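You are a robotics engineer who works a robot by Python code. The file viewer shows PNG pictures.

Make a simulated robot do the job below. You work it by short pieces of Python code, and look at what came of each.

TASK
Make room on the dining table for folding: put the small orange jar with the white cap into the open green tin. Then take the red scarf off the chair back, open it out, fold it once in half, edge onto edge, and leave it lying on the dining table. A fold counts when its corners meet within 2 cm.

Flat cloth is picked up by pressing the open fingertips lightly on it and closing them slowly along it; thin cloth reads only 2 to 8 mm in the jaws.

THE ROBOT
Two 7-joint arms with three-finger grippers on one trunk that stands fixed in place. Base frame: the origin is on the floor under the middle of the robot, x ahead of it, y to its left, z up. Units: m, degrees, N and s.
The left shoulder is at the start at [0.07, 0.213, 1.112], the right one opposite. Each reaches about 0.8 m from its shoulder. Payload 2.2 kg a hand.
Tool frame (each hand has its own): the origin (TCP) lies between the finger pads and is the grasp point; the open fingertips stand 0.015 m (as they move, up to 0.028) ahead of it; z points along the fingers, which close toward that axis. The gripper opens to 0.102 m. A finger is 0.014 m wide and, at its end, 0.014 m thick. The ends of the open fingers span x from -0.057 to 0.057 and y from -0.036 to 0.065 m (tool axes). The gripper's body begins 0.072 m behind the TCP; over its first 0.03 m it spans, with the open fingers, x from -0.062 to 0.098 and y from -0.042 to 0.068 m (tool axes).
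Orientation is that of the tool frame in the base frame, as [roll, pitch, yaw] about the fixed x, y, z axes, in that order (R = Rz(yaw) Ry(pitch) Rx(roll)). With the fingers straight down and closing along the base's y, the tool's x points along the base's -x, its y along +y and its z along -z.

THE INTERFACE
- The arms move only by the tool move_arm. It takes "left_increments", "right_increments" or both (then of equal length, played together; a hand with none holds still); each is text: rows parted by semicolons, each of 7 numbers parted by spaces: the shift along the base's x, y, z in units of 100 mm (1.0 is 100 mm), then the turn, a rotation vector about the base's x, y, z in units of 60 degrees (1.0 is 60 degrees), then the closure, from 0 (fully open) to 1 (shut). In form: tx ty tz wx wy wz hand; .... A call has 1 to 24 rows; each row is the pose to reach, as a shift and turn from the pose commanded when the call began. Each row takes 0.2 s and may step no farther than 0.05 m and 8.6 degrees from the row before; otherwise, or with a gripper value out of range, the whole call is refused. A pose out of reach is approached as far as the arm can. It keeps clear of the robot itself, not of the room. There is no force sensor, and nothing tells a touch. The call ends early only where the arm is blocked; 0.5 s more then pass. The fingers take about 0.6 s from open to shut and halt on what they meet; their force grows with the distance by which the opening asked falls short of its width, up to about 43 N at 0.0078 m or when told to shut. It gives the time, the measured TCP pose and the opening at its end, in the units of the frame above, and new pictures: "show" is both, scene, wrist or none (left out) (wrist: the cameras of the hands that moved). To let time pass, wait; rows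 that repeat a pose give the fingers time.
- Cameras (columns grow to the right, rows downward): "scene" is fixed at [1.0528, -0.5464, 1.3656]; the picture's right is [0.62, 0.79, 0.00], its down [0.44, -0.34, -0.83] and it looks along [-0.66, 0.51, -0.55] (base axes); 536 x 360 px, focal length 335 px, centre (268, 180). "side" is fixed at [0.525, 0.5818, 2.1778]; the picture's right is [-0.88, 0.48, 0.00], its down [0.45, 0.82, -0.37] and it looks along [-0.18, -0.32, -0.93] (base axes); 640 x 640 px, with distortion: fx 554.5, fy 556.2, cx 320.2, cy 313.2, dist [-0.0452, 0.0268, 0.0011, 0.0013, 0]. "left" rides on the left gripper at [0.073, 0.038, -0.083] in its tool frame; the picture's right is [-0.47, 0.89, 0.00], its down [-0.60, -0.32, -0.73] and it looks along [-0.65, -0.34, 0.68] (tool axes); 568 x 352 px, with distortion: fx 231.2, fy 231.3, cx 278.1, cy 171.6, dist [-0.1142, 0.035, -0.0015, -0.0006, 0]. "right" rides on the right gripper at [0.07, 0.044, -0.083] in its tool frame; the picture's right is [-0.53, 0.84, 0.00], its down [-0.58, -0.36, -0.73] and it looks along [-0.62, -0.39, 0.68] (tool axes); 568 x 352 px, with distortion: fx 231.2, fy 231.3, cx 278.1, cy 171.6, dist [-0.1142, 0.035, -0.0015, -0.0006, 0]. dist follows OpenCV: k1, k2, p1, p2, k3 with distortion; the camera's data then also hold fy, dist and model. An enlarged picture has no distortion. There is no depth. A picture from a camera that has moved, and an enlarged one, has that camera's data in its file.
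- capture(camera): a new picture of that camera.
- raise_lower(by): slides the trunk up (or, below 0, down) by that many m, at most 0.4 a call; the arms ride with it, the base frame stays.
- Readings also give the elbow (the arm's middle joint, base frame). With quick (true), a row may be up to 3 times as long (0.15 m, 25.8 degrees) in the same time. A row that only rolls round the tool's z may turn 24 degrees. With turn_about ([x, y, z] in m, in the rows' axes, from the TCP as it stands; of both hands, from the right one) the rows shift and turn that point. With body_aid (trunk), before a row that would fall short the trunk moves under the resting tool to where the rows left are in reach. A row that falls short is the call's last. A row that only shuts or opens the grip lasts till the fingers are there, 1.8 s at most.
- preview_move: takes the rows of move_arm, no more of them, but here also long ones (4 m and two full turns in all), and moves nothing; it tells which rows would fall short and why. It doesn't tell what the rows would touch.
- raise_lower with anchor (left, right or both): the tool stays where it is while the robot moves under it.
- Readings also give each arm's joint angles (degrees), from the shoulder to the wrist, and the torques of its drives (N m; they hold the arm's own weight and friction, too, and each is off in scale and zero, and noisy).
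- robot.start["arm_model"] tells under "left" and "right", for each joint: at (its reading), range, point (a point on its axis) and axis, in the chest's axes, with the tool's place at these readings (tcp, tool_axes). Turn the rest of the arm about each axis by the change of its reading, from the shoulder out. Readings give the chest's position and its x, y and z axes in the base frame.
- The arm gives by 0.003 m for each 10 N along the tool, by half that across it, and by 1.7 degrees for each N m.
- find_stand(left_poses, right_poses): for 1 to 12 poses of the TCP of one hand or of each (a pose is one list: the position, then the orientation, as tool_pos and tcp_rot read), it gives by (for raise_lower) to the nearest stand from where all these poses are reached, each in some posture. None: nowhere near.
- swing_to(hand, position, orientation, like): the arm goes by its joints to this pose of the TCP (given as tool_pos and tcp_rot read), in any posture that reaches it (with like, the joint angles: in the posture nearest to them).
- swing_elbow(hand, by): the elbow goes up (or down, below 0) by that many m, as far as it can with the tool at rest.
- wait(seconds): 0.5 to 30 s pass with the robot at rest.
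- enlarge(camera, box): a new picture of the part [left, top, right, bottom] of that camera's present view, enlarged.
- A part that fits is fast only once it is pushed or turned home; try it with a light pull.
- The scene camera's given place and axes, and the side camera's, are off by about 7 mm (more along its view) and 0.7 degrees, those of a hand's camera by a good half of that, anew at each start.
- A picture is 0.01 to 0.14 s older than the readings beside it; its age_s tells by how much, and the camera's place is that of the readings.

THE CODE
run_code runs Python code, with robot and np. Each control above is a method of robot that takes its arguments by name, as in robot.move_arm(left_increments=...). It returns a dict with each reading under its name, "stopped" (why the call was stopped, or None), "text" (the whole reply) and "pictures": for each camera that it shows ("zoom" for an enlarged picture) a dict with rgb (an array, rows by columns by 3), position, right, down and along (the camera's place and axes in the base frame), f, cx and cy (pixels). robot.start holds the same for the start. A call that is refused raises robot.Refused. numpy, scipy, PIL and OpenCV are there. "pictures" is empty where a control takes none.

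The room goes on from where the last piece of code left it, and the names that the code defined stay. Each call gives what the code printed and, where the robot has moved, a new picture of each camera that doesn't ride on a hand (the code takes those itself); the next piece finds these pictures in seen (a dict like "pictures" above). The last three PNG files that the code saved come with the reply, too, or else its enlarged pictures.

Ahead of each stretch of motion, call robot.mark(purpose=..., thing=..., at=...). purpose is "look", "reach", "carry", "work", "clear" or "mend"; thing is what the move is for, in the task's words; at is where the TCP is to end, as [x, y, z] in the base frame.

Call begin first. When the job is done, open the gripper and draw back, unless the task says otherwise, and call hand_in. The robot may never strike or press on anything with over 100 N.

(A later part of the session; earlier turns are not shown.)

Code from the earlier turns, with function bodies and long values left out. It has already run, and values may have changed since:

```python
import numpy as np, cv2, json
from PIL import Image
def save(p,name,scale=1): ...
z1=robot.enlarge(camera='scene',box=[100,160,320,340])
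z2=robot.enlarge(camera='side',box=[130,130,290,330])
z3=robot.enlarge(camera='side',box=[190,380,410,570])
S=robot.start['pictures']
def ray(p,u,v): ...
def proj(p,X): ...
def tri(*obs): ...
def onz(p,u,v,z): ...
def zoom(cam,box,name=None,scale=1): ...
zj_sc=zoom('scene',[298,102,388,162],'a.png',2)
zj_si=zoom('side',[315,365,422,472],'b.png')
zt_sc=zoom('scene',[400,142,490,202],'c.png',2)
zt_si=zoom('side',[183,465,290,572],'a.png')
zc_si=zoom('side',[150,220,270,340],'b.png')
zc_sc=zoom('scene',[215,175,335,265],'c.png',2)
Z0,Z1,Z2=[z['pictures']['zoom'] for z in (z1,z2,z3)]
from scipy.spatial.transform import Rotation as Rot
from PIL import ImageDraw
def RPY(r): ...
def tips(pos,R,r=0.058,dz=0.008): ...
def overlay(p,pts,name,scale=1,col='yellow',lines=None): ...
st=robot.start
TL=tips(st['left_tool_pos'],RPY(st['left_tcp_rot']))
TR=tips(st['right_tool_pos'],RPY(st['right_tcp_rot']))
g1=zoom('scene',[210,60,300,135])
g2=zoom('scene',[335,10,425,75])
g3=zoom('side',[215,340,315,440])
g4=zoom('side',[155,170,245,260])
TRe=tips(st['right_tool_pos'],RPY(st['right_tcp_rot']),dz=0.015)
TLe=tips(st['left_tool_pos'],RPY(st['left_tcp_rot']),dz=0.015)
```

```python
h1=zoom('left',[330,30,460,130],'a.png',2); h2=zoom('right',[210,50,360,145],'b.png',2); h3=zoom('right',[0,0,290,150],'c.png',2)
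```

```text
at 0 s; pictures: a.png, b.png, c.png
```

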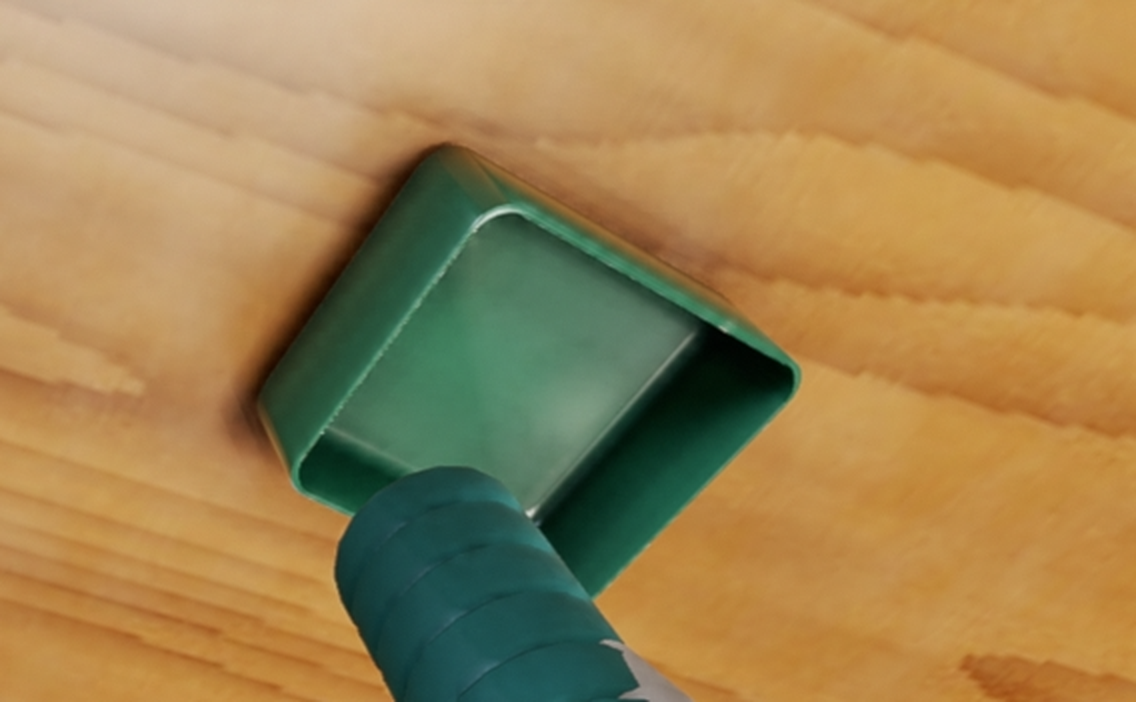

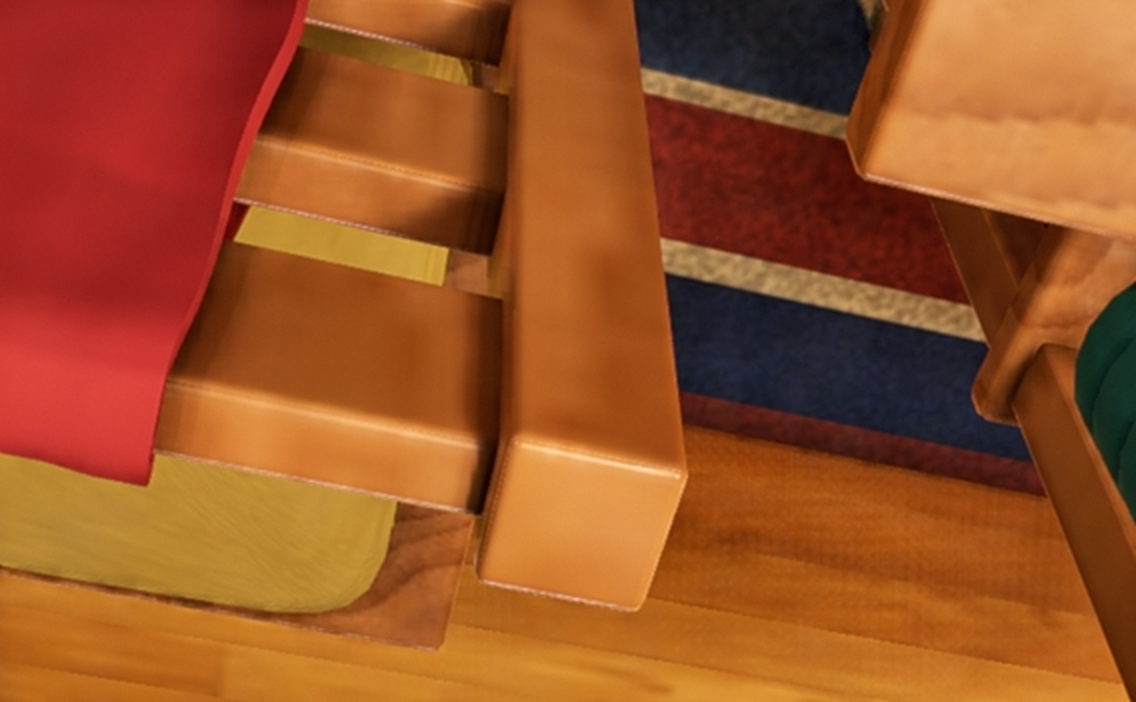

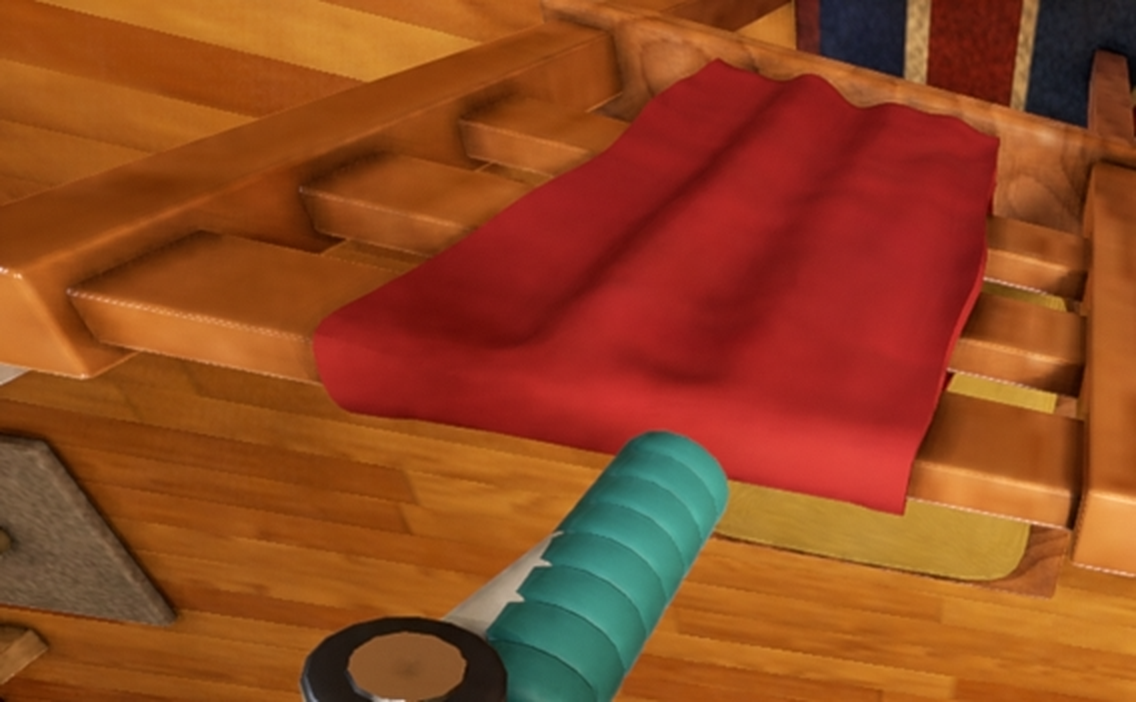

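```python
from scipy.optimize import least_squares
CORR={c:np.zeros(6) for c in ('scene','side','left','right')}
def fix(p,cam,c=None):
    c=CORR[cam] if c is None else c
    B=np.stack([p['right'],p['down'],p['along']],1)
    U,_,Vt=np.linalg.svd(B);B=U@Vt
    B2=B@Rot.from_rotvec(c[3:]).as_matrix()
    q=dict(p); q['position']=np.array(p['position'])+B@c[:3]; q['right'],q['down'],q['along']=B2.T
    return q
def px(u,v,s): return ((u+.5)/s-.5,(v+.5)/s-.5)
KN=[('scene',g1,px(729,473,2),TRe[0]),('scene',g1,px(564,633,2),TRe[1]),('scene',g1,px(319,493,2),TRe[2]),
('scene',g2,px(648,657,2),TLe[1]),('scene',g2,px(323,570,2),TLe[2]),
('side',g4,px(527,829,1.5),TRe[0]),('side',g4,px(150,616,1.5),TRe[1]),('side',g4,px(575,425,1.5),TRe[2]),
('side',g3,px(719,733,1.5),TLe[0]),('side',g3,px(307,478,1.5),TLe[1]),
('left',S['left'],px(760,207,2),TLe[0]),('left',S['left'],px(547,408,2),TLe[1]),('left',S['left'],px(347,192,2),TLe[2]),
('right',S['right'],px(742,187,2),TRe[0]),('right',S['right'],px(551,406,2),TRe[1]),('right',S['right'],px(329,203,2),TRe[2])]
FT={'jar':[('scene',zj_sc,px(544,273,2)),('side',zj_si,(316,309))],
'A':[('scene',zc_sc,px(697,507,2)),('side',zc_si,(169,492)),('right',h2,px(864,177,2))],
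'B':[('scene',zj_sc,px(103,79,2)),('side',S['side'],(503,404))],
't1':[('scene',zt_sc,px(340,352,2)),('side',zt_si,(286,132)),('left',h1,px(297,480,2))],
't2':[('scene',zt_sc,px(302,200,2)),('side',zt_si,(475,210)),('left',h1,px(498,209,2))],
't3':[('scene',zt_sc,px(748,250,2)),('side',zt_si,(348,501)),('left',h1,px(797,376,2))],
't4':[('scene',zt_sc,px(822,412,2)),('side',zt_si,(157,415))],
'p1':[('scene',zc_sc,px(466,171,2)),('side',zc_si,(114,240)),('right',h2,px(580,527,2))],
'p2':[('scene',Z0,(89,52)),('side',Z1,(354,81))],
'sb1':[('side',zc_si,(362,443)),('right',h3,px(999,138,2))],
'sb2':[('side',zc_si,(470,191)),('right',h3,px(718,58,2))],
}
cams=list(CORR)
def bundle():
    names=list(FT)
    X0=np.array([tri(*[(p,*uv) for c,p,uv in FT[n]])[0] for n in names])
    def res(x):
        C={c:x[6*i:6*i+6] for i,c in enumerate(cams)}; X=dict(zip(names,x[24:].reshape(-1,3))); r=[]
        def one(c,p,uv,P,sig):
            q=fix(p,c,C[c]); d=np.linalg.norm(P-q['position'])
            return list((proj(q,P)[0]-uv)/p['f']*d/np.hypot(sig,d*0.5/p['f']))
        for c,p,uv,P in KN: r+=one(c,p,uv,P,0.0012)
        for n in names:
            for c,p,uv in FT[n]: r+=one(c,p,uv,X[n],0.0012)
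        for c in cams:
            k=1 if c in('scene','side') else .6
            r+=list(C[c][:3]/(0.005*k))+list(C[c][3:]/(np.radians(.5)*k))
        r+=[(X['A'][2]-X['B'][2])/.001,(X['p1'][2]-X['p2'][2])/.001]
        return np.array(r)
    s=least_squares(res,np.r_[np.zeros(24),X0.ravel()],loss='soft_l1',x_scale=0.01)
    for i,c in enumerate(cams): CORR[c]=s.x[6*i:6*i+6]; print(c,(CORR[c][:3]*1000).round(1),np.degrees(CORR[c][3:]).round(2))
    print('rms',np.sqrt(np.mean(s.fun**2)),np.abs(s.fun).max())
    return dict(zip(names,s.x[24:].reshape(-1,3)))
PT=bundle()
for k,v in PT.items(): print(k,v.round(4))
```

```text
scene [ 2.7  4.3 -4.3] [-0.16 -0.14 -0.12]
side [0.8 1.7 5. ] [ 0.08 -0.44 -0.09]
left [ 0.6 -1.4 -3.3] [0.08 0.34 0.12]
right [ 5.   0.  -3.4] [ 0.26  0.06 -0.01]
rms 0.5172366990022724 1.8731809480168036
jar [0.3049 0.4015 0.8291]
A [ 0.6004 -0.1033  0.757 ]
B [-0.0303  0.5304  0.7571]
t1 [0.6709 0.387  0.8075]
t2 [0.6191 0.4511 0.8072]
t3 [0.7082 0.5222 0.8059]
t4 [0.76  0.459 0.806]
p1 [ 0.5642 -0.1687  0.8999]
p2 [ 0.3099 -0.4217  0.8994]
sb1 [ 0.4948 -0.2154  0.4654]
sb2 [ 0.3584 -0.3497  0.4568]
at 0 s; pictures: none, as the robot has not moved
```

```python
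A=PT['A'];B=PT['B']; ZT=0.757
ev=(B-A);ev[2]=0;ev/=np.linalg.norm(ev); eu=np.array([ev[1],-ev[0],0]); ez=np.array([0,0,1.])
def W(u,v,z): return eu*u+ev*v+ez*z
def UV(X): X=np.array(X); return np.stack([X@eu,X@ev,X@ez],-1).round(4)
print(eu,ev)
for k,v in PT.items(): print(k,UV(v))
AM=robot.start['arm_model']
def fk(h,q,zc=1.1116):
    m=AM[h]; R=np.eye(3); t=np.zeros(3); pts=[]
    for i in range(7):
        p=np.array(m['point'][i]); pts.append(R@p+t)
        a=np.array(m['axis'][i]); Ri=Rot.from_rotvec(a/np.linalg.norm(a)*np.radians(q[i]-m['at'][i])).as_matrix()
        t=t+R@(p-Ri@p); R=R@Ri
    o=np.array([0,0,zc])
    return R@np.array(m['tcp'])+t+o, R@np.array(m['tool_axes']).T, np.array(pts)+o
def ik(h,pos,R,q0,zc=1.1116,w=1e-4):
    rg=np.array(AM[h]['range']); q0=np.clip(np.array(q0,float),rg[:,0]+.01,rg[:,1]-.01)
    def res(q):
        p,Rq,_=fk(h,q,zc); return np.r_[p-pos,0.2*Rot.from_matrix(Rq@R.T).as_rotvec(),w*np.radians(q-q0)]
    s=least_squares(res,q0,bounds=(rg[:,0],rg[:,1]))
    return s.x,np.linalg.norm(s.fun[:6])
def Rax(ax,deg): ax=np.array(ax,float); return Rot.from_rotvec(ax/np.linalg.norm(ax)*np.radians(deg)).as_matrix()
def Rtool(zdir,ydir):
    z=np.array(zdir,float);z/=np.linalg.norm(z);y=np.array(ydir,float);y=y-z*(y@z);y/=np.linalg.norm(y)
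    return np.stack([np.cross(y,z),y,z],1)
def az(d): return np.array([np.cos(np.radians(d)),np.sin(np.radians(d)),0])
def rpy(R): return Rot.from_matrix(R).as_euler('xyz',degrees=True).round(1)
for h in('left','right'): print(fk(h,st[h+'_joint angles'])[0])
def stand(l=None,r=None):
    kw={}
    if l: kw['left_poses']=[list(map(float,np.r_[p,rpy(R)])) for p,R in l]
    if r: kw['right_poses']=[list(map(float,np.r_[p,rpy(R)])) for p,R in r]
    return robot.find_stand(**kw)['text']
# slat heights from the scene picture, on the front face plane
def onplane(p,u,v,n,d):
    o,dd=ray(p,u,v); return o+dd*((d-o@n)/(dd@n))
vch=(UV(PT['p1'])[1]+UV(PT['p2'])[1])/2
q=fix(zc_sc,'scene')
for uv in [(300,203),(300,355),(320,480),(320,614)]: print('slat',UV(onplane(q,*px(*uv,2),ev,vch-0.011)))
q=fix(Z0,'scene')
for uv in [(345,217),(345,244),(328,297),(205,292),(262,302)]: print('slat/ends',UV(onplane(q,*uv,ev,vch-0.011)))
print('top edges',UV(tri((fix(zc_sc,'scene'),197/2,152/2),(fix(zc_si,'side'),177,103))[0]),UV(tri((fix(Z0,'scene'),159,58),(fix(Z1,'side'),316,165))[0]))
for yd,nm in((eu,'+u'),(-eu,'-u'),(ez,'up'),(-ez,'down')):
    R=Rtool(-ev,yd)
    print(nm,'L',stand(l=[(W(0.105,-0.47,0.60),R)]),'| R',stand(r=[(W(0.105,-0.47,0.60),R)]))
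```

```text
[0.70879999 0.70540951 0.        ] [-0.70540951  0.70879999  0.        ]
jar [0.4993 0.0695 0.8291]
A [ 0.3527 -0.4967  0.757 ]
B [0.3527 0.3973 0.7571]
t1 [ 0.7486 -0.199   0.8075]
t2 [ 0.757  -0.1169  0.8072]
t3 [ 0.8703 -0.1294  0.8059]
t4 [ 0.8625 -0.2108  0.806 ]
p1 [ 0.2809 -0.5176  0.8999]
p2 [-0.0778 -0.5175  0.8994]
sb1 [ 0.1988 -0.5017  0.4654]
sb2 [ 0.0073 -0.5007  0.4568]
[0.48196612 0.30848672 1.12301612]
[ 0.47681954 -0.13343864  1.07699709]
slat [ 0.2332 -0.5286  0.8929]
slat [ 0.231  -0.5285  0.835 ]
slat [ 0.2354 -0.5286  0.7845]
slat [ 0.2334 -0.5285  0.7254]
slat/ends [ 0.2328 -0.5285  0.6614]
slat/ends [ 0.231  -0.5286  0.6059]
slat/ends [ 0.2009 -0.5286  0.4802]
slat/ends [ 0.0048 -0.5285  0.4571]
slat/ends [ 0.0953 -0.5285  0.4484]
top edges [ 0.2012 -0.5164  0.8988] [ 0.0121 -0.5186  0.8976]
code10:46: UserWarning: Gimbal lock detected. Setting third angle to zero since it is not possible to uniquely determine all angles.
  print(nm,'L',stand(l=[(W(0.105,-0.47,0.60),R)]),'| R',stand(r=[(W(0.105,-0.47,0.60),R)]))
+u L by: -0.3 | R by: -0.1
-u L by: -0.3 | R by: -0.1
up L by: -0.3 | R by: -0.1
down L by: -0.3 | R by: -0.1
at 0 s; pictures: scene, side
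```

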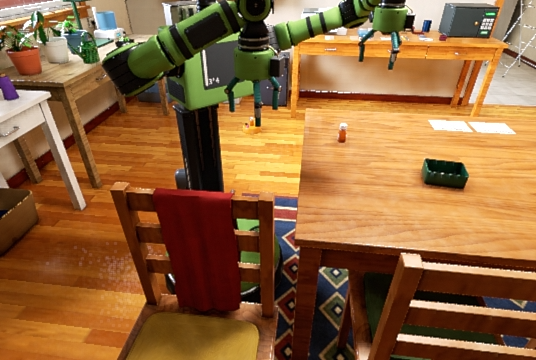

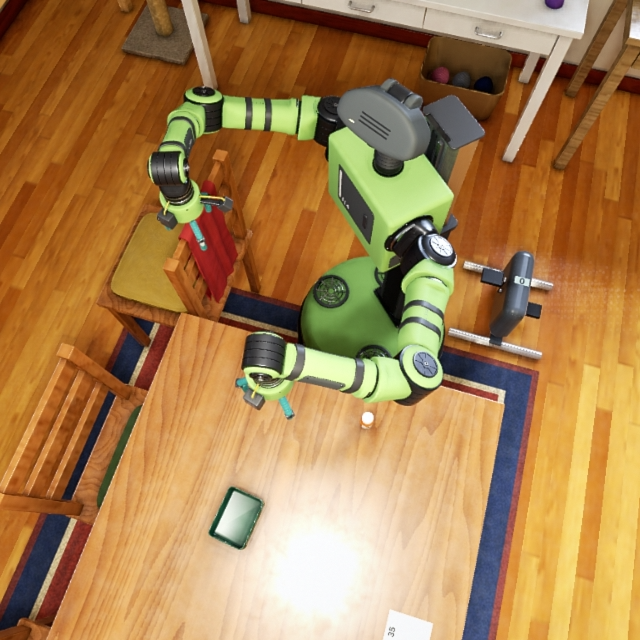

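```python
import warnings; warnings.filterwarnings('ignore')
from scipy.interpolate import PchipInterpolator, CubicSpline
from scipy.spatial.transform import Slerp
CMD={h:[np.array(st[h+'_tool_pos']),RPY(st[h+'_tcp_rot']),0.0] for h in('left','right')}
LAST=dict(st)
def dense(start,wps,N=400,smooth=0.12):
    P=np.array([start[0]]+[w[0] for w in wps],float); Rs=Rot.from_matrix([start[1]]+[w[1] for w in wps]); G=np.array([start[2]]+[w[2] for w in wps],float)
    seg=np.maximum.reduce([np.linalg.norm(np.diff(P,axis=0),axis=1)/0.05,(Rs[1:]*Rs[:-1].inv()).magnitude()/np.radians(8.6),np.abs(np.diff(G))/0.35,np.full(len(wps),1e-3)])
    s=np.r_[0,np.cumsum(seg)]; t=np.linspace(0,s[-1],N)
    Pd=PchipInterpolator(s,P)(t) if smooth else np.stack([np.interp(t,s,P[:,i]) for i in range(3)],1)
    Rd=Slerp(s,Rs)(np.clip(t,0,s[-1])); Gd=np.interp(t,s,G)
    c=np.r_[0,np.cumsum(np.maximum.reduce([np.linalg.norm(np.diff(Pd,axis=0),axis=1)/0.05,(Rd[1:]*Rd[:-1].inv()).magnitude()/np.radians(8.6),np.abs(np.diff(Gd))/0.35,np.full(N-1,1e-9)]))]
    return c,Pd,Rd,Gd
def prof(n,ramp=2):
    w=np.minimum(1,np.minimum(np.arange(1,n+1),np.arange(n,0,-1))/(ramp+1.)); return np.cumsum(w)/w.sum(), 1/w.sum()*w.max()
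def plan(left=None,right=None,speed=0.85,n=None,smooth=1,ramp=2,start=None):
    D={h:dense((start or CMD)[h],w,smooth=smooth) for h,w in(('left',left),('right',right)) if w}
    L=max(d[0][-1] for d in D.values())
    if n is None:
        n=1
        while prof(n,ramp)[1]*L>speed: n+=1
    f=prof(n,ramp)[0]; out={}
    for h,(c,Pd,Rd,Gd) in D.items():
        k=np.interp(f*c[-1],c,np.arange(len(c))); idx=np.arange(len(c))
        out[h]=[(np.array([np.interp(x,idx,Pd[:,i]) for i in range(3)]),Slerp(idx,Rd)(min(x,idx[-1])).as_matrix(),float(np.interp(x,idx,Gd))) for x in k]
    return out
def rowtxt(base,poses):
    return '; '.join(' '.join(f'{x:.5f}' for x in np.r_[(p-base[0])*10,Rot.from_matrix(R@base[1].T).as_rotvec()/np.radians(60),np.clip(g,0,1)]) for p,R,g in poses)
def prev(pl,k=None):
    kw={}
    for h,ps in pl.items():
        idx=np.unique(np.linspace(0,len(ps)-1,min(24,len(ps))).round().astype(int))
        kw[h+'_increments']=rowtxt(CMD[h],[ps[i] for i in idx])
    return robot.preview_move(**kw)['text']
def report(r,hs=('left','right')):
    for h in hs:
        p=np.array(r[h+'_tool_pos']); e=(p-CMD[h][0])*1000; a=np.degrees(Rot.from_matrix(RPY(r[h+'_tcp_rot'])@CMD[h][1].T).magnitude())
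        print(h,'uvz',UV(p),'err mm',e.round(1),'deg',round(a,1),'w',r[h+'_gripper_width'],'q',r[h+'_joint angles'],'elbow',UV(r[h+'_elbow']),'tq',r[h+'_joint torques'])
    print('t',r['time'],'chest',r['chest position'],'stopped',r['stopped'])
def run(pl,show=None,**kw):
    global LAST
    n=len(next(iter(pl.values()))); parts=int(np.ceil(n/24)); m=int(np.ceil(n/parts))
    for i in range(0,n,m):
        args={h+'_increments':rowtxt(CMD[h],ps[i:i+m]) for h,ps in pl.items()}
        if show and i+m>=n: args['show']=show
        r=robot.move_arm(**args,**kw); LAST=r
        for h,ps in pl.items(): CMD[h]=list(ps[min(i+m,n)-1])
        if r['stopped'] or 'short' in r['text']:
            print(r['text']); break
    report(r,list(pl)); return r
def cap(cam,name=None,scale=1):
    p=fix(robot.capture(camera=cam)['pictures'][cam],cam)
    if name: save(p,name,scale)
    return p
def zm(cam,box,name=None,scale=1): return fix(zoom(cam,[int(round(b)) for b in box],name,scale),cam)
def tilt(t,a): return az(a)*np.sin(np.radians(t))-ez*np.cos(np.radians(t))
q=np.array(st['left_joint angles']); q[3]=2; pts=fk('left',q)[2]; print('max shoulder-wrist',np.linalg.norm(pts[5]-pts[1]))
jar=PT['jar'].copy(); tin=np.mean([PT[k] for k in('t1','t2','t3','t4')],0); tl=PT['t4']+PT['t3']-PT['t1']-PT['t2']; tl[2]=0; tl/=np.linalg.norm(tl); print(tin,np.degrees(np.arctan2(tl[1],tl[0])))
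Rj=Rtool(tilt(12,32),az(155)); cj=np.array([jar[0],jar[1],0.790]); Pj=cj-Rj[:,2]*0.020
for t in (12,14,16,18,20):
    Rt=Rtool(tilt(t,26),az(155)); ct=tin-tl*0.021; ct[2]=0.793; Pt=ct-Rt[:,2]*0.020
    pl=plan(left=[(Pj-Rj[:,2]*.08,Rj,.3),(Pj,Rj,.3),(Pj+ez*.09,Rj,.6),(Pt+ez*.08,Rt,.6),(Pt,Rt,.6)])
    print(t,len(pl['left']),prev(pl))
```

```text
max shoulder-wrist 0.5808860511702002
[0.68954126 0.45484037 0.80662981] 38.75334773319124
12 26 left hand would fall short: row 21, 22, 23, 24 (row 21: the arm is stretched; short by 0.009 m and 0.0 degrees; no clear posture reaches the last pose from here; it does with the tool turned by [10.0, -28.0, -1.0] degrees about the base axes; with body_aid the robot looks for a place from which the rows are in reach)
14 26 left hand would fall short: row 22, 23, 24 (row 22: the arm is stretched; short by 0.038 m and 0.0 degrees; no clear posture reaches the last pose from here; it does with the tool turned by [10.0, -28.0, -1.0] degrees about the base axes; with body_aid the robot looks for a place from which the rows are in reach)
16 26 left hand would fall short: row 23, 24 (row 23: the arm is stretched; short by 0.018 m and 0.0 degrees; the last pose is in reach with the trunk moved by -0.05 m; with body_aid the robot looks for a place from which the rows are in reach)
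18 26 every row is in reach
20 26 every row is in reach
at 0 s; pictures: scene, side
```

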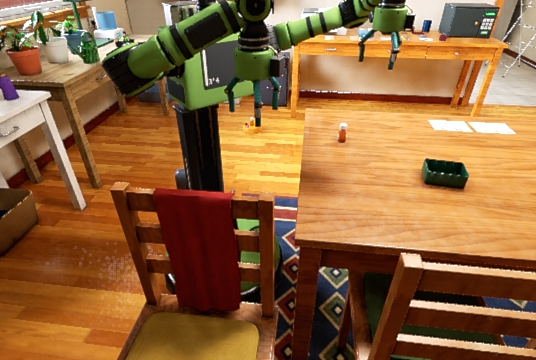

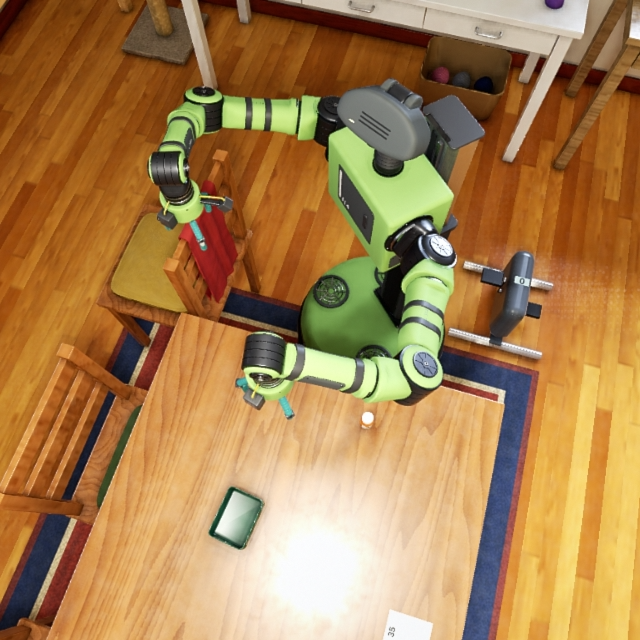

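```python
Rj=Rtool(tilt(15,30),az(155)); Pj=cj-Rj[:,2]*0.020
robot.mark(purpose='reach',thing='small orange jar with the white cap',at=list(map(float,Pj)))
pre=Pj-Rj[:,2]*.075
r=run(plan(left=[(pre-Rj[:,2]*.06+np.array([.03,-.01,0]),Rj,.3),(pre,Rj,.35)]))
pl_=cap('left'); overlay(pl_,[jar,[jar[0],jar[1],ZT]],'a.png',2,'blue')
g5=zm('scene',[300,70,390,150]); 
w=r['left_gripper_width']; overlay(g5,list(tips(r['left_tool_pos'],RPY(r['left_tcp_rot']),w/2+.007,0.025))+[jar],'b.png',2)
```

```text
time: 2.5
left_tool_pos: [0.3073, 0.3648, 0.9555]
left_tcp_rot: [-172.2, 12.0, -119.2]
left_gripper_width: 0.0709
left_joint angles: [118.9, 99.7, -102.7, 144.1, -93.7, 98.8, -76.5]
left_joint torques: [3.57, -5.18, 5.42, -1.61, -0.38, 0.14, 0.08]
left_elbow: [0.0506, 0.5124, 1.0959]
left hand out of reach, approached as far as the arm can: row 10 (row 10: joint 4 at its end (1 is at the shoulder); short by 0.006 m and 1.0 degrees)
right_tool_pos: [0.4762, -0.1333, 1.0777]
right_tcp_rot: [179.9, 0.0, 180.0]
right_gripper_width: 0.0997
right_joint angles: [100.0, 30.6, -69.9, 89.8, -80.5, 115.0, -117.1]
right_joint torques: [13.28, -1.68, 5.72, -0.66, -0.43, -0.4, -0.24]
right_elbow: [0.3366, -0.3433, 1.1669]
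left joints allow a turn about the tool's z of: [90.0, -240.0]
trunk travel left (down, up): [-0.65, 0.29]
chest position: [0.0003, -0.0004, 1.1126]
chest axes: [[1.0, 0.0, 0.0002], [0.0, 1.0, -0.0001], [-0.0002, 0.0001, 1.0]]
left uvz [0.4751 0.0418 0.9555] err mm [ 23.7 -24.4  73.7] deg 4.1 w 0.0709 q [118.9, 99.7, -102.7, 144.1, -93.7, 98.8, -76.5] elbow [0.3973 0.3275 1.0959] tq [3.57, -5.18, 5.42, -1.61, -0.38, 0.14, 0.08]
t 2.5 chest [0.0003, -0.0004, 1.1126] stopped None
at 2 s; pictures: scene, side, a.png, b.png
```

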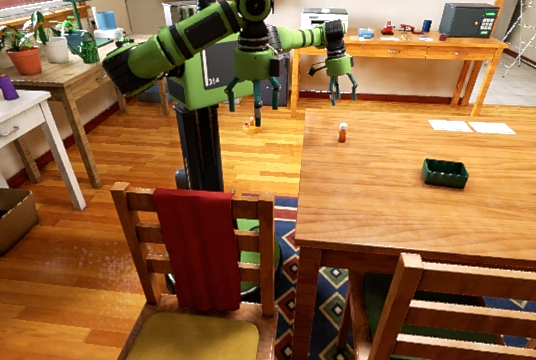

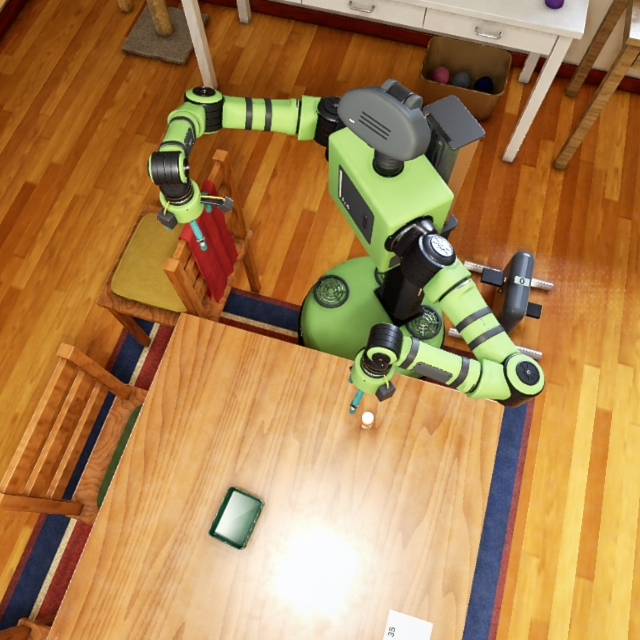

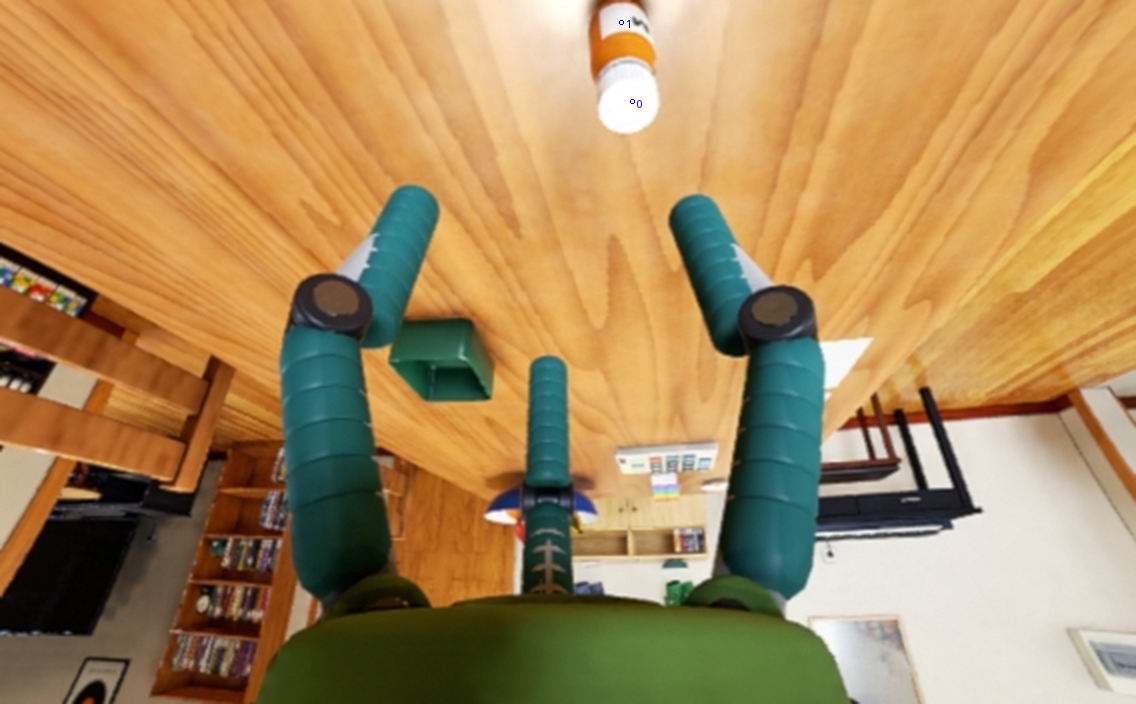

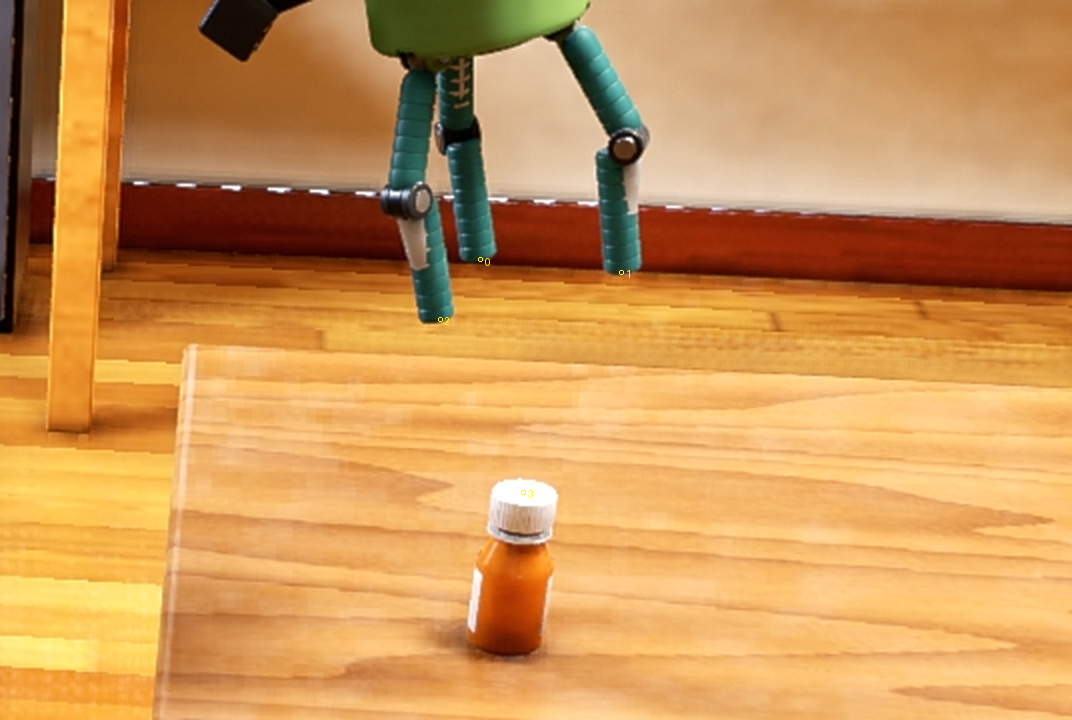

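```python
def sync(h,r=None):
    r=r or LAST; CMD[h]=[np.array(r[h+'_tool_pos']),RPY(r[h+'_tcp_rot']),CMD[h][2]]
sync('left'); CMD['left'][2]=0.29
q=np.array(r['left_joint angles']); pts=fk('left',q)[2]; print('min shoulder-wrist',np.linalg.norm(pts[5]-pts[1]))
print(tri((pl_,*px(628,104,2)),(fix(zj_sc,'scene'),*px(544,273,2)),(fix(zj_si,'side'),316,309)))
jar=tri((pl_,*px(628,104,2)),(fix(zj_sc,'scene'),*px(544,273,2)),(fix(zj_si,'side'),316,309))[0]
cj=np.array([jar[0],jar[1],0.790])
Rj=Rtool(tilt(15,20),az(150)); Pj=cj-Rj[:,2]*0.020
Rm=Rtool(tilt(12,20),az(150))
pl=plan(left=[(np.array([jar[0]-.006,jar[1]-.004,0.875]),Rm,.3),(Pj,Rj,.3)],speed=.6)
print(len(pl['left']),prev(pl))
for p,R,g in pl['left']: print(p.round(3),np.linalg.norm(p-R[:,2]*.2135-np.array([.07,.2133,1.1126])).round(3))
```

```text
min shoulder-wrist 0.2344529370712465
(array([0.3057, 0.4008, 0.8297]), [0.001, 0.0002, 0.0011])
8 every row is in reach
[0.306 0.369 0.948] 0.235
[0.304 0.378 0.934] 0.238
[0.301 0.388 0.911] 0.244
[0.3   0.395 0.886] 0.251
[0.3   0.398 0.861] 0.254
[0.3   0.399 0.835] 0.257
[0.3   0.399 0.818] 0.261
[0.301 0.399 0.809] 0.263
at 2 s; pictures: scene, side
```

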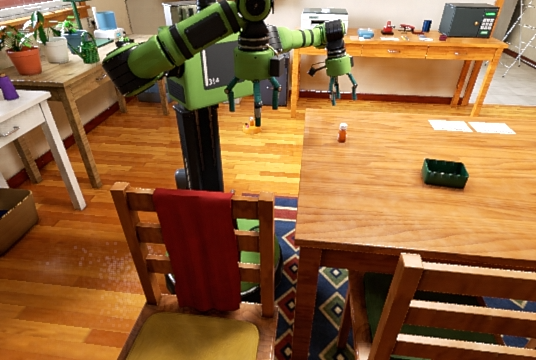

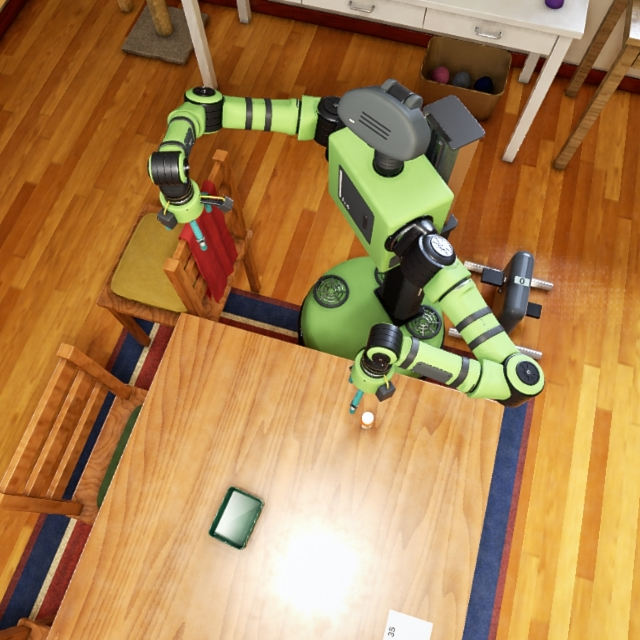

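```python
robot.mark(purpose='reach',thing='small orange jar with the white cap',at=list(map(float,Pj)))
r=run(pl)
g5=zm('scene',[300,90,390,150],'b.png',2); pl_=cap('left','a.png',2)
```

```text
left uvz [0.498  0.0727 0.8107] err mm [0.9 3.8 1.4] deg 0.5 w 0.07 q [104.9, 107.3, -125.2, 137.0, -120.7, 70.9, -85.0] elbow [0.3644 0.3527 1.0775] tq [2.78, -2.53, 5.45, 0.74, -0.33, -0.16, 0.04]
t 4.6 chest [0.0005, -0.0005, 1.1124] stopped None
at 5 s; pictures: scene, side, b.png, a.png
```

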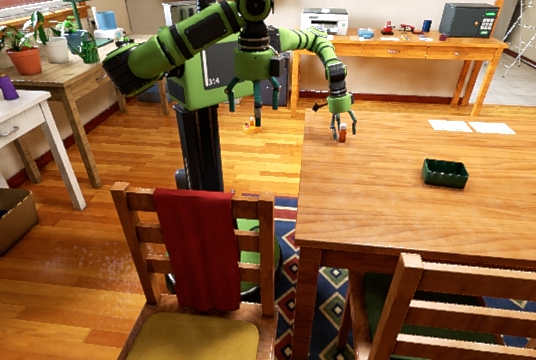

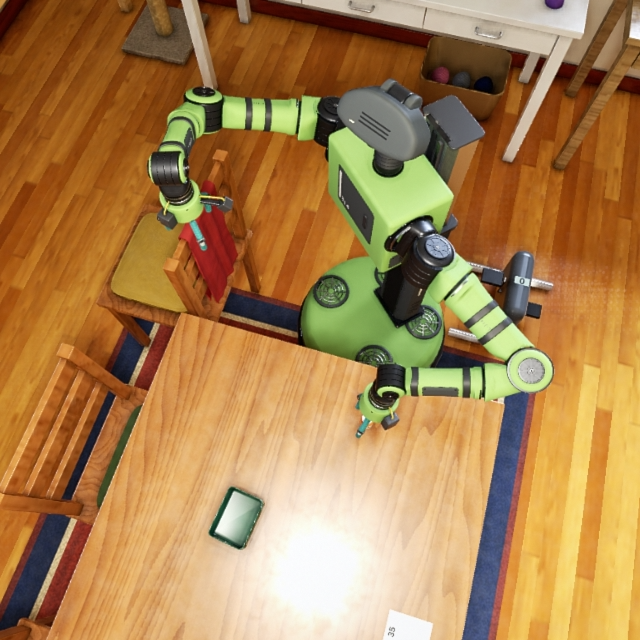

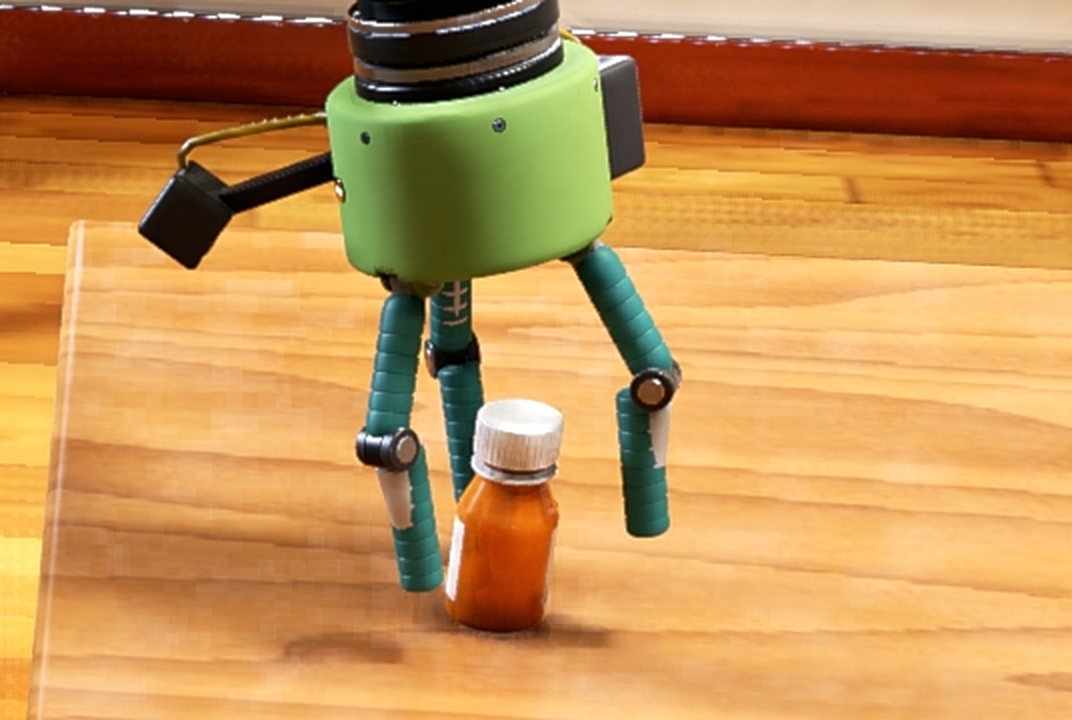

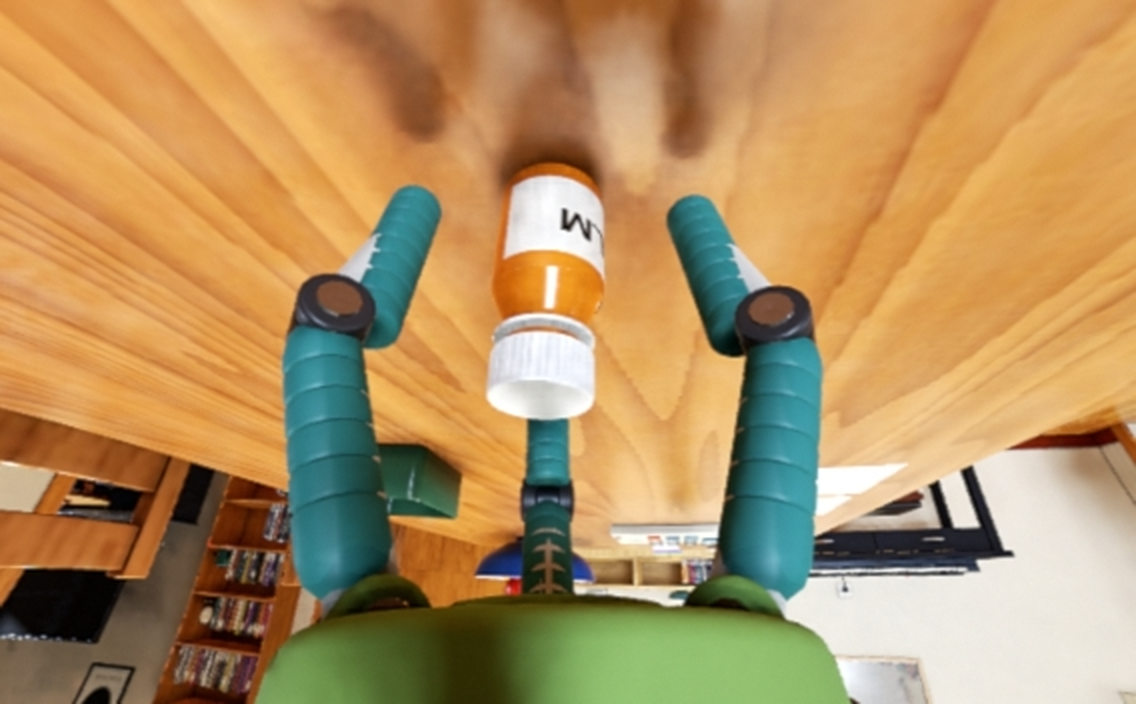

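```python
sync('left')
Rj=Rtool(tilt(6.5,26),az(150)); Pj=cj-Rj[:,2]*0.020
robot.mark(purpose='reach',thing='small orange jar with the white cap',at=list(map(float,Pj)))
pl=plan(left=[(Pj,Rj,.55)],n=3,ramp=0); pl['left']+=[(Pj,Rj,.63),(Pj,Rj,.71)]
r=run(pl)
g5=zm('scene',[300,90,390,150],'b.png',2); pl_=cap('left','a.png',2)
```

```text
left uvz [0.4979 0.0679 0.8113] err mm [ 1.3 -0.5  1.4] deg 0.6 w 0.0291 q [105.1, 101.1, -123.6, 132.2, -111.2, 74.8, -85.5] elbow [0.3905 0.3379 1.0868] tq [3.41, -1.95, 5.67, -0.08, -0.26, 0.19, 0.01]
t 6.8 chest [0.0005, -0.0006, 1.1124] stopped None
at 7 s; pictures: scene, side, b.png, a.png
```

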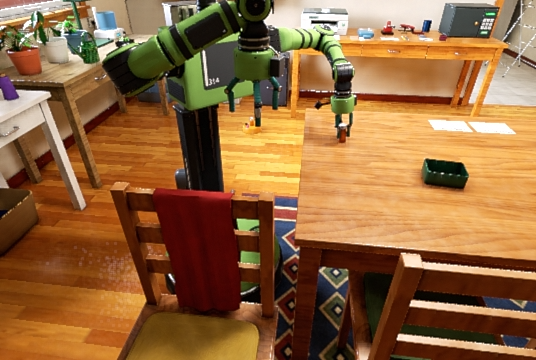

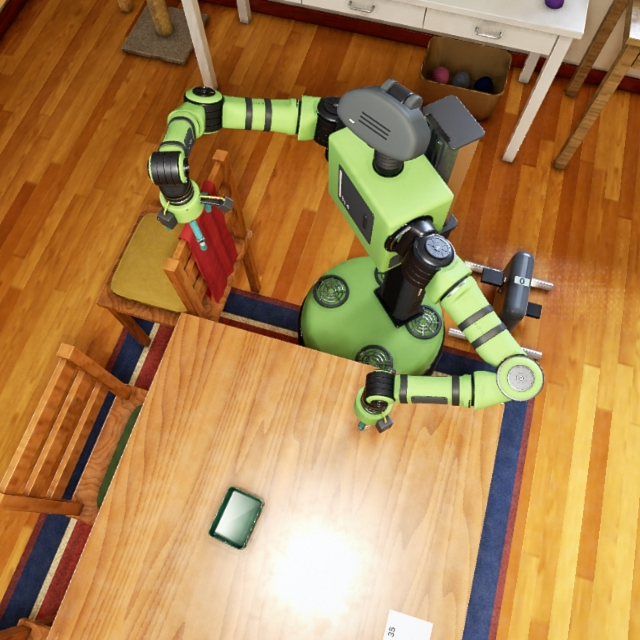

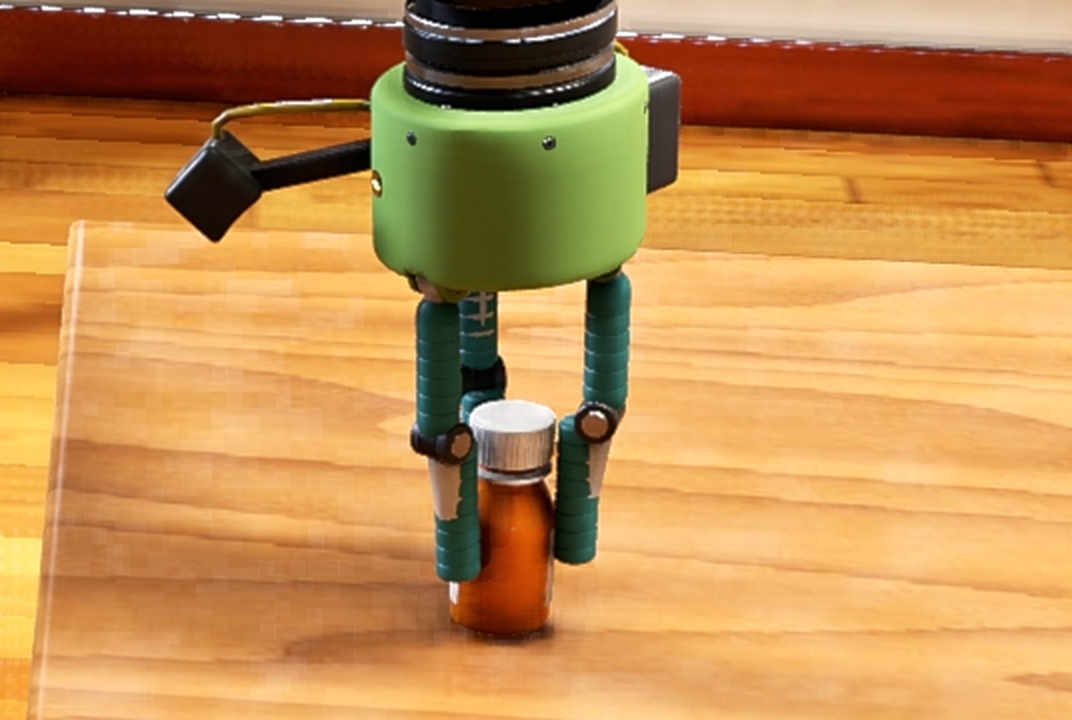

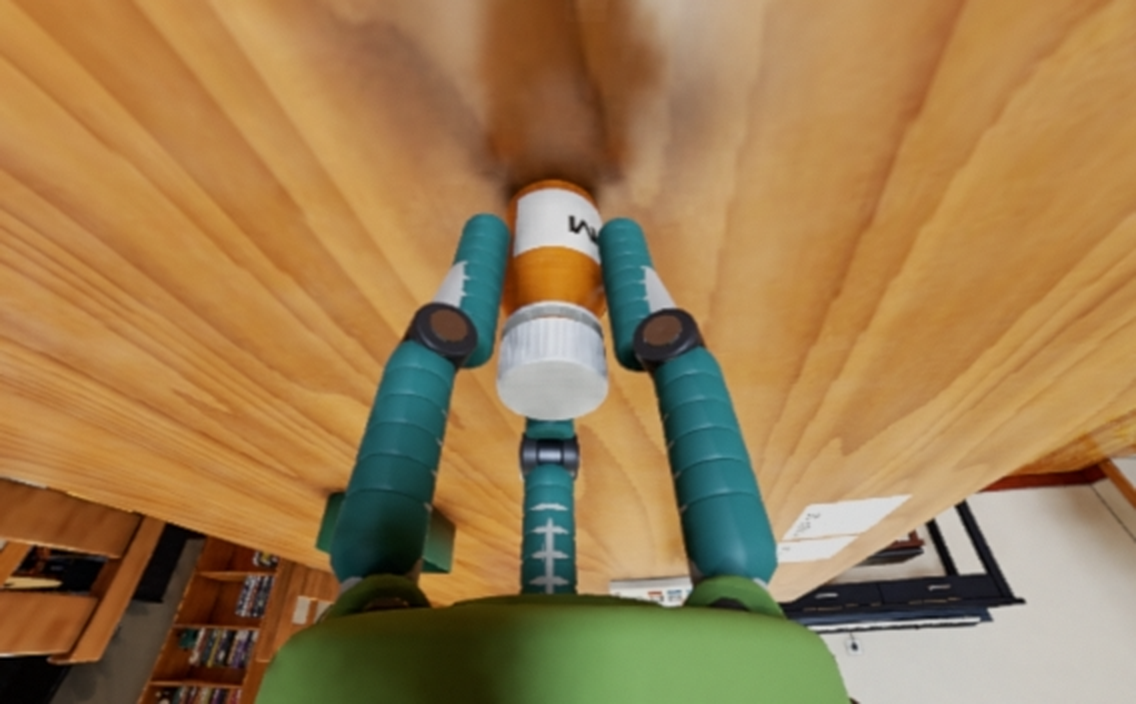

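```python
Rt=Rtool(tilt(17.5,26),az(158)); bt=tin-tl*0.012; bt[2]=0.7635; Pt=bt-Rt[:,2]*0.054
up=Pt+ez*0.062-az(26)*0.003
pl=plan(left=[(Pj+ez*.06+az(10)*.015,Rj,.76),((Pj+up)/2+ez*.06,Rtool(tilt(13,26),az(155)),.76),(up,Rt,.76)])
pl['left']=[(Pj,Rj,.76)]+pl['left']
t=prev({'left':pl['left']+[(Pt,Rt,.76)]}); print(len(pl['left']),t)
if 'every row' in t:
    robot.mark(purpose='carry',thing='small orange jar into the green tin',at=list(map(float,Pt)))
    r=run(pl)
    g5=zm('scene',[395,115,495,195],'b.png',2); pl_=cap('left'); overlay(pl_,[PT[k] for k in('t1','t2','t3','t4')]+[bt],'a.png',2); g6=zm('side',[183,465,290,572],'c.png')
```

```text
13 every row is in reach
left uvz [ 0.7779 -0.1599  0.8755] err mm [ 1.3 -3.5 -1.5] deg 0.4 w 0.0226 q [90.7, 35.2, -105.5, 33.0, -84.0, 66.3, -115.0] elbow [0.4924 0.0231 1.1088] tq [18.18, -0.33, 3.39, -2.18, -0.29, -0.3, 0.15]
t 10.2 chest [0.0003, 0.0001, 1.1155] stopped None
at 10 s; pictures: scene, side, b.png, a.png, c.png
```

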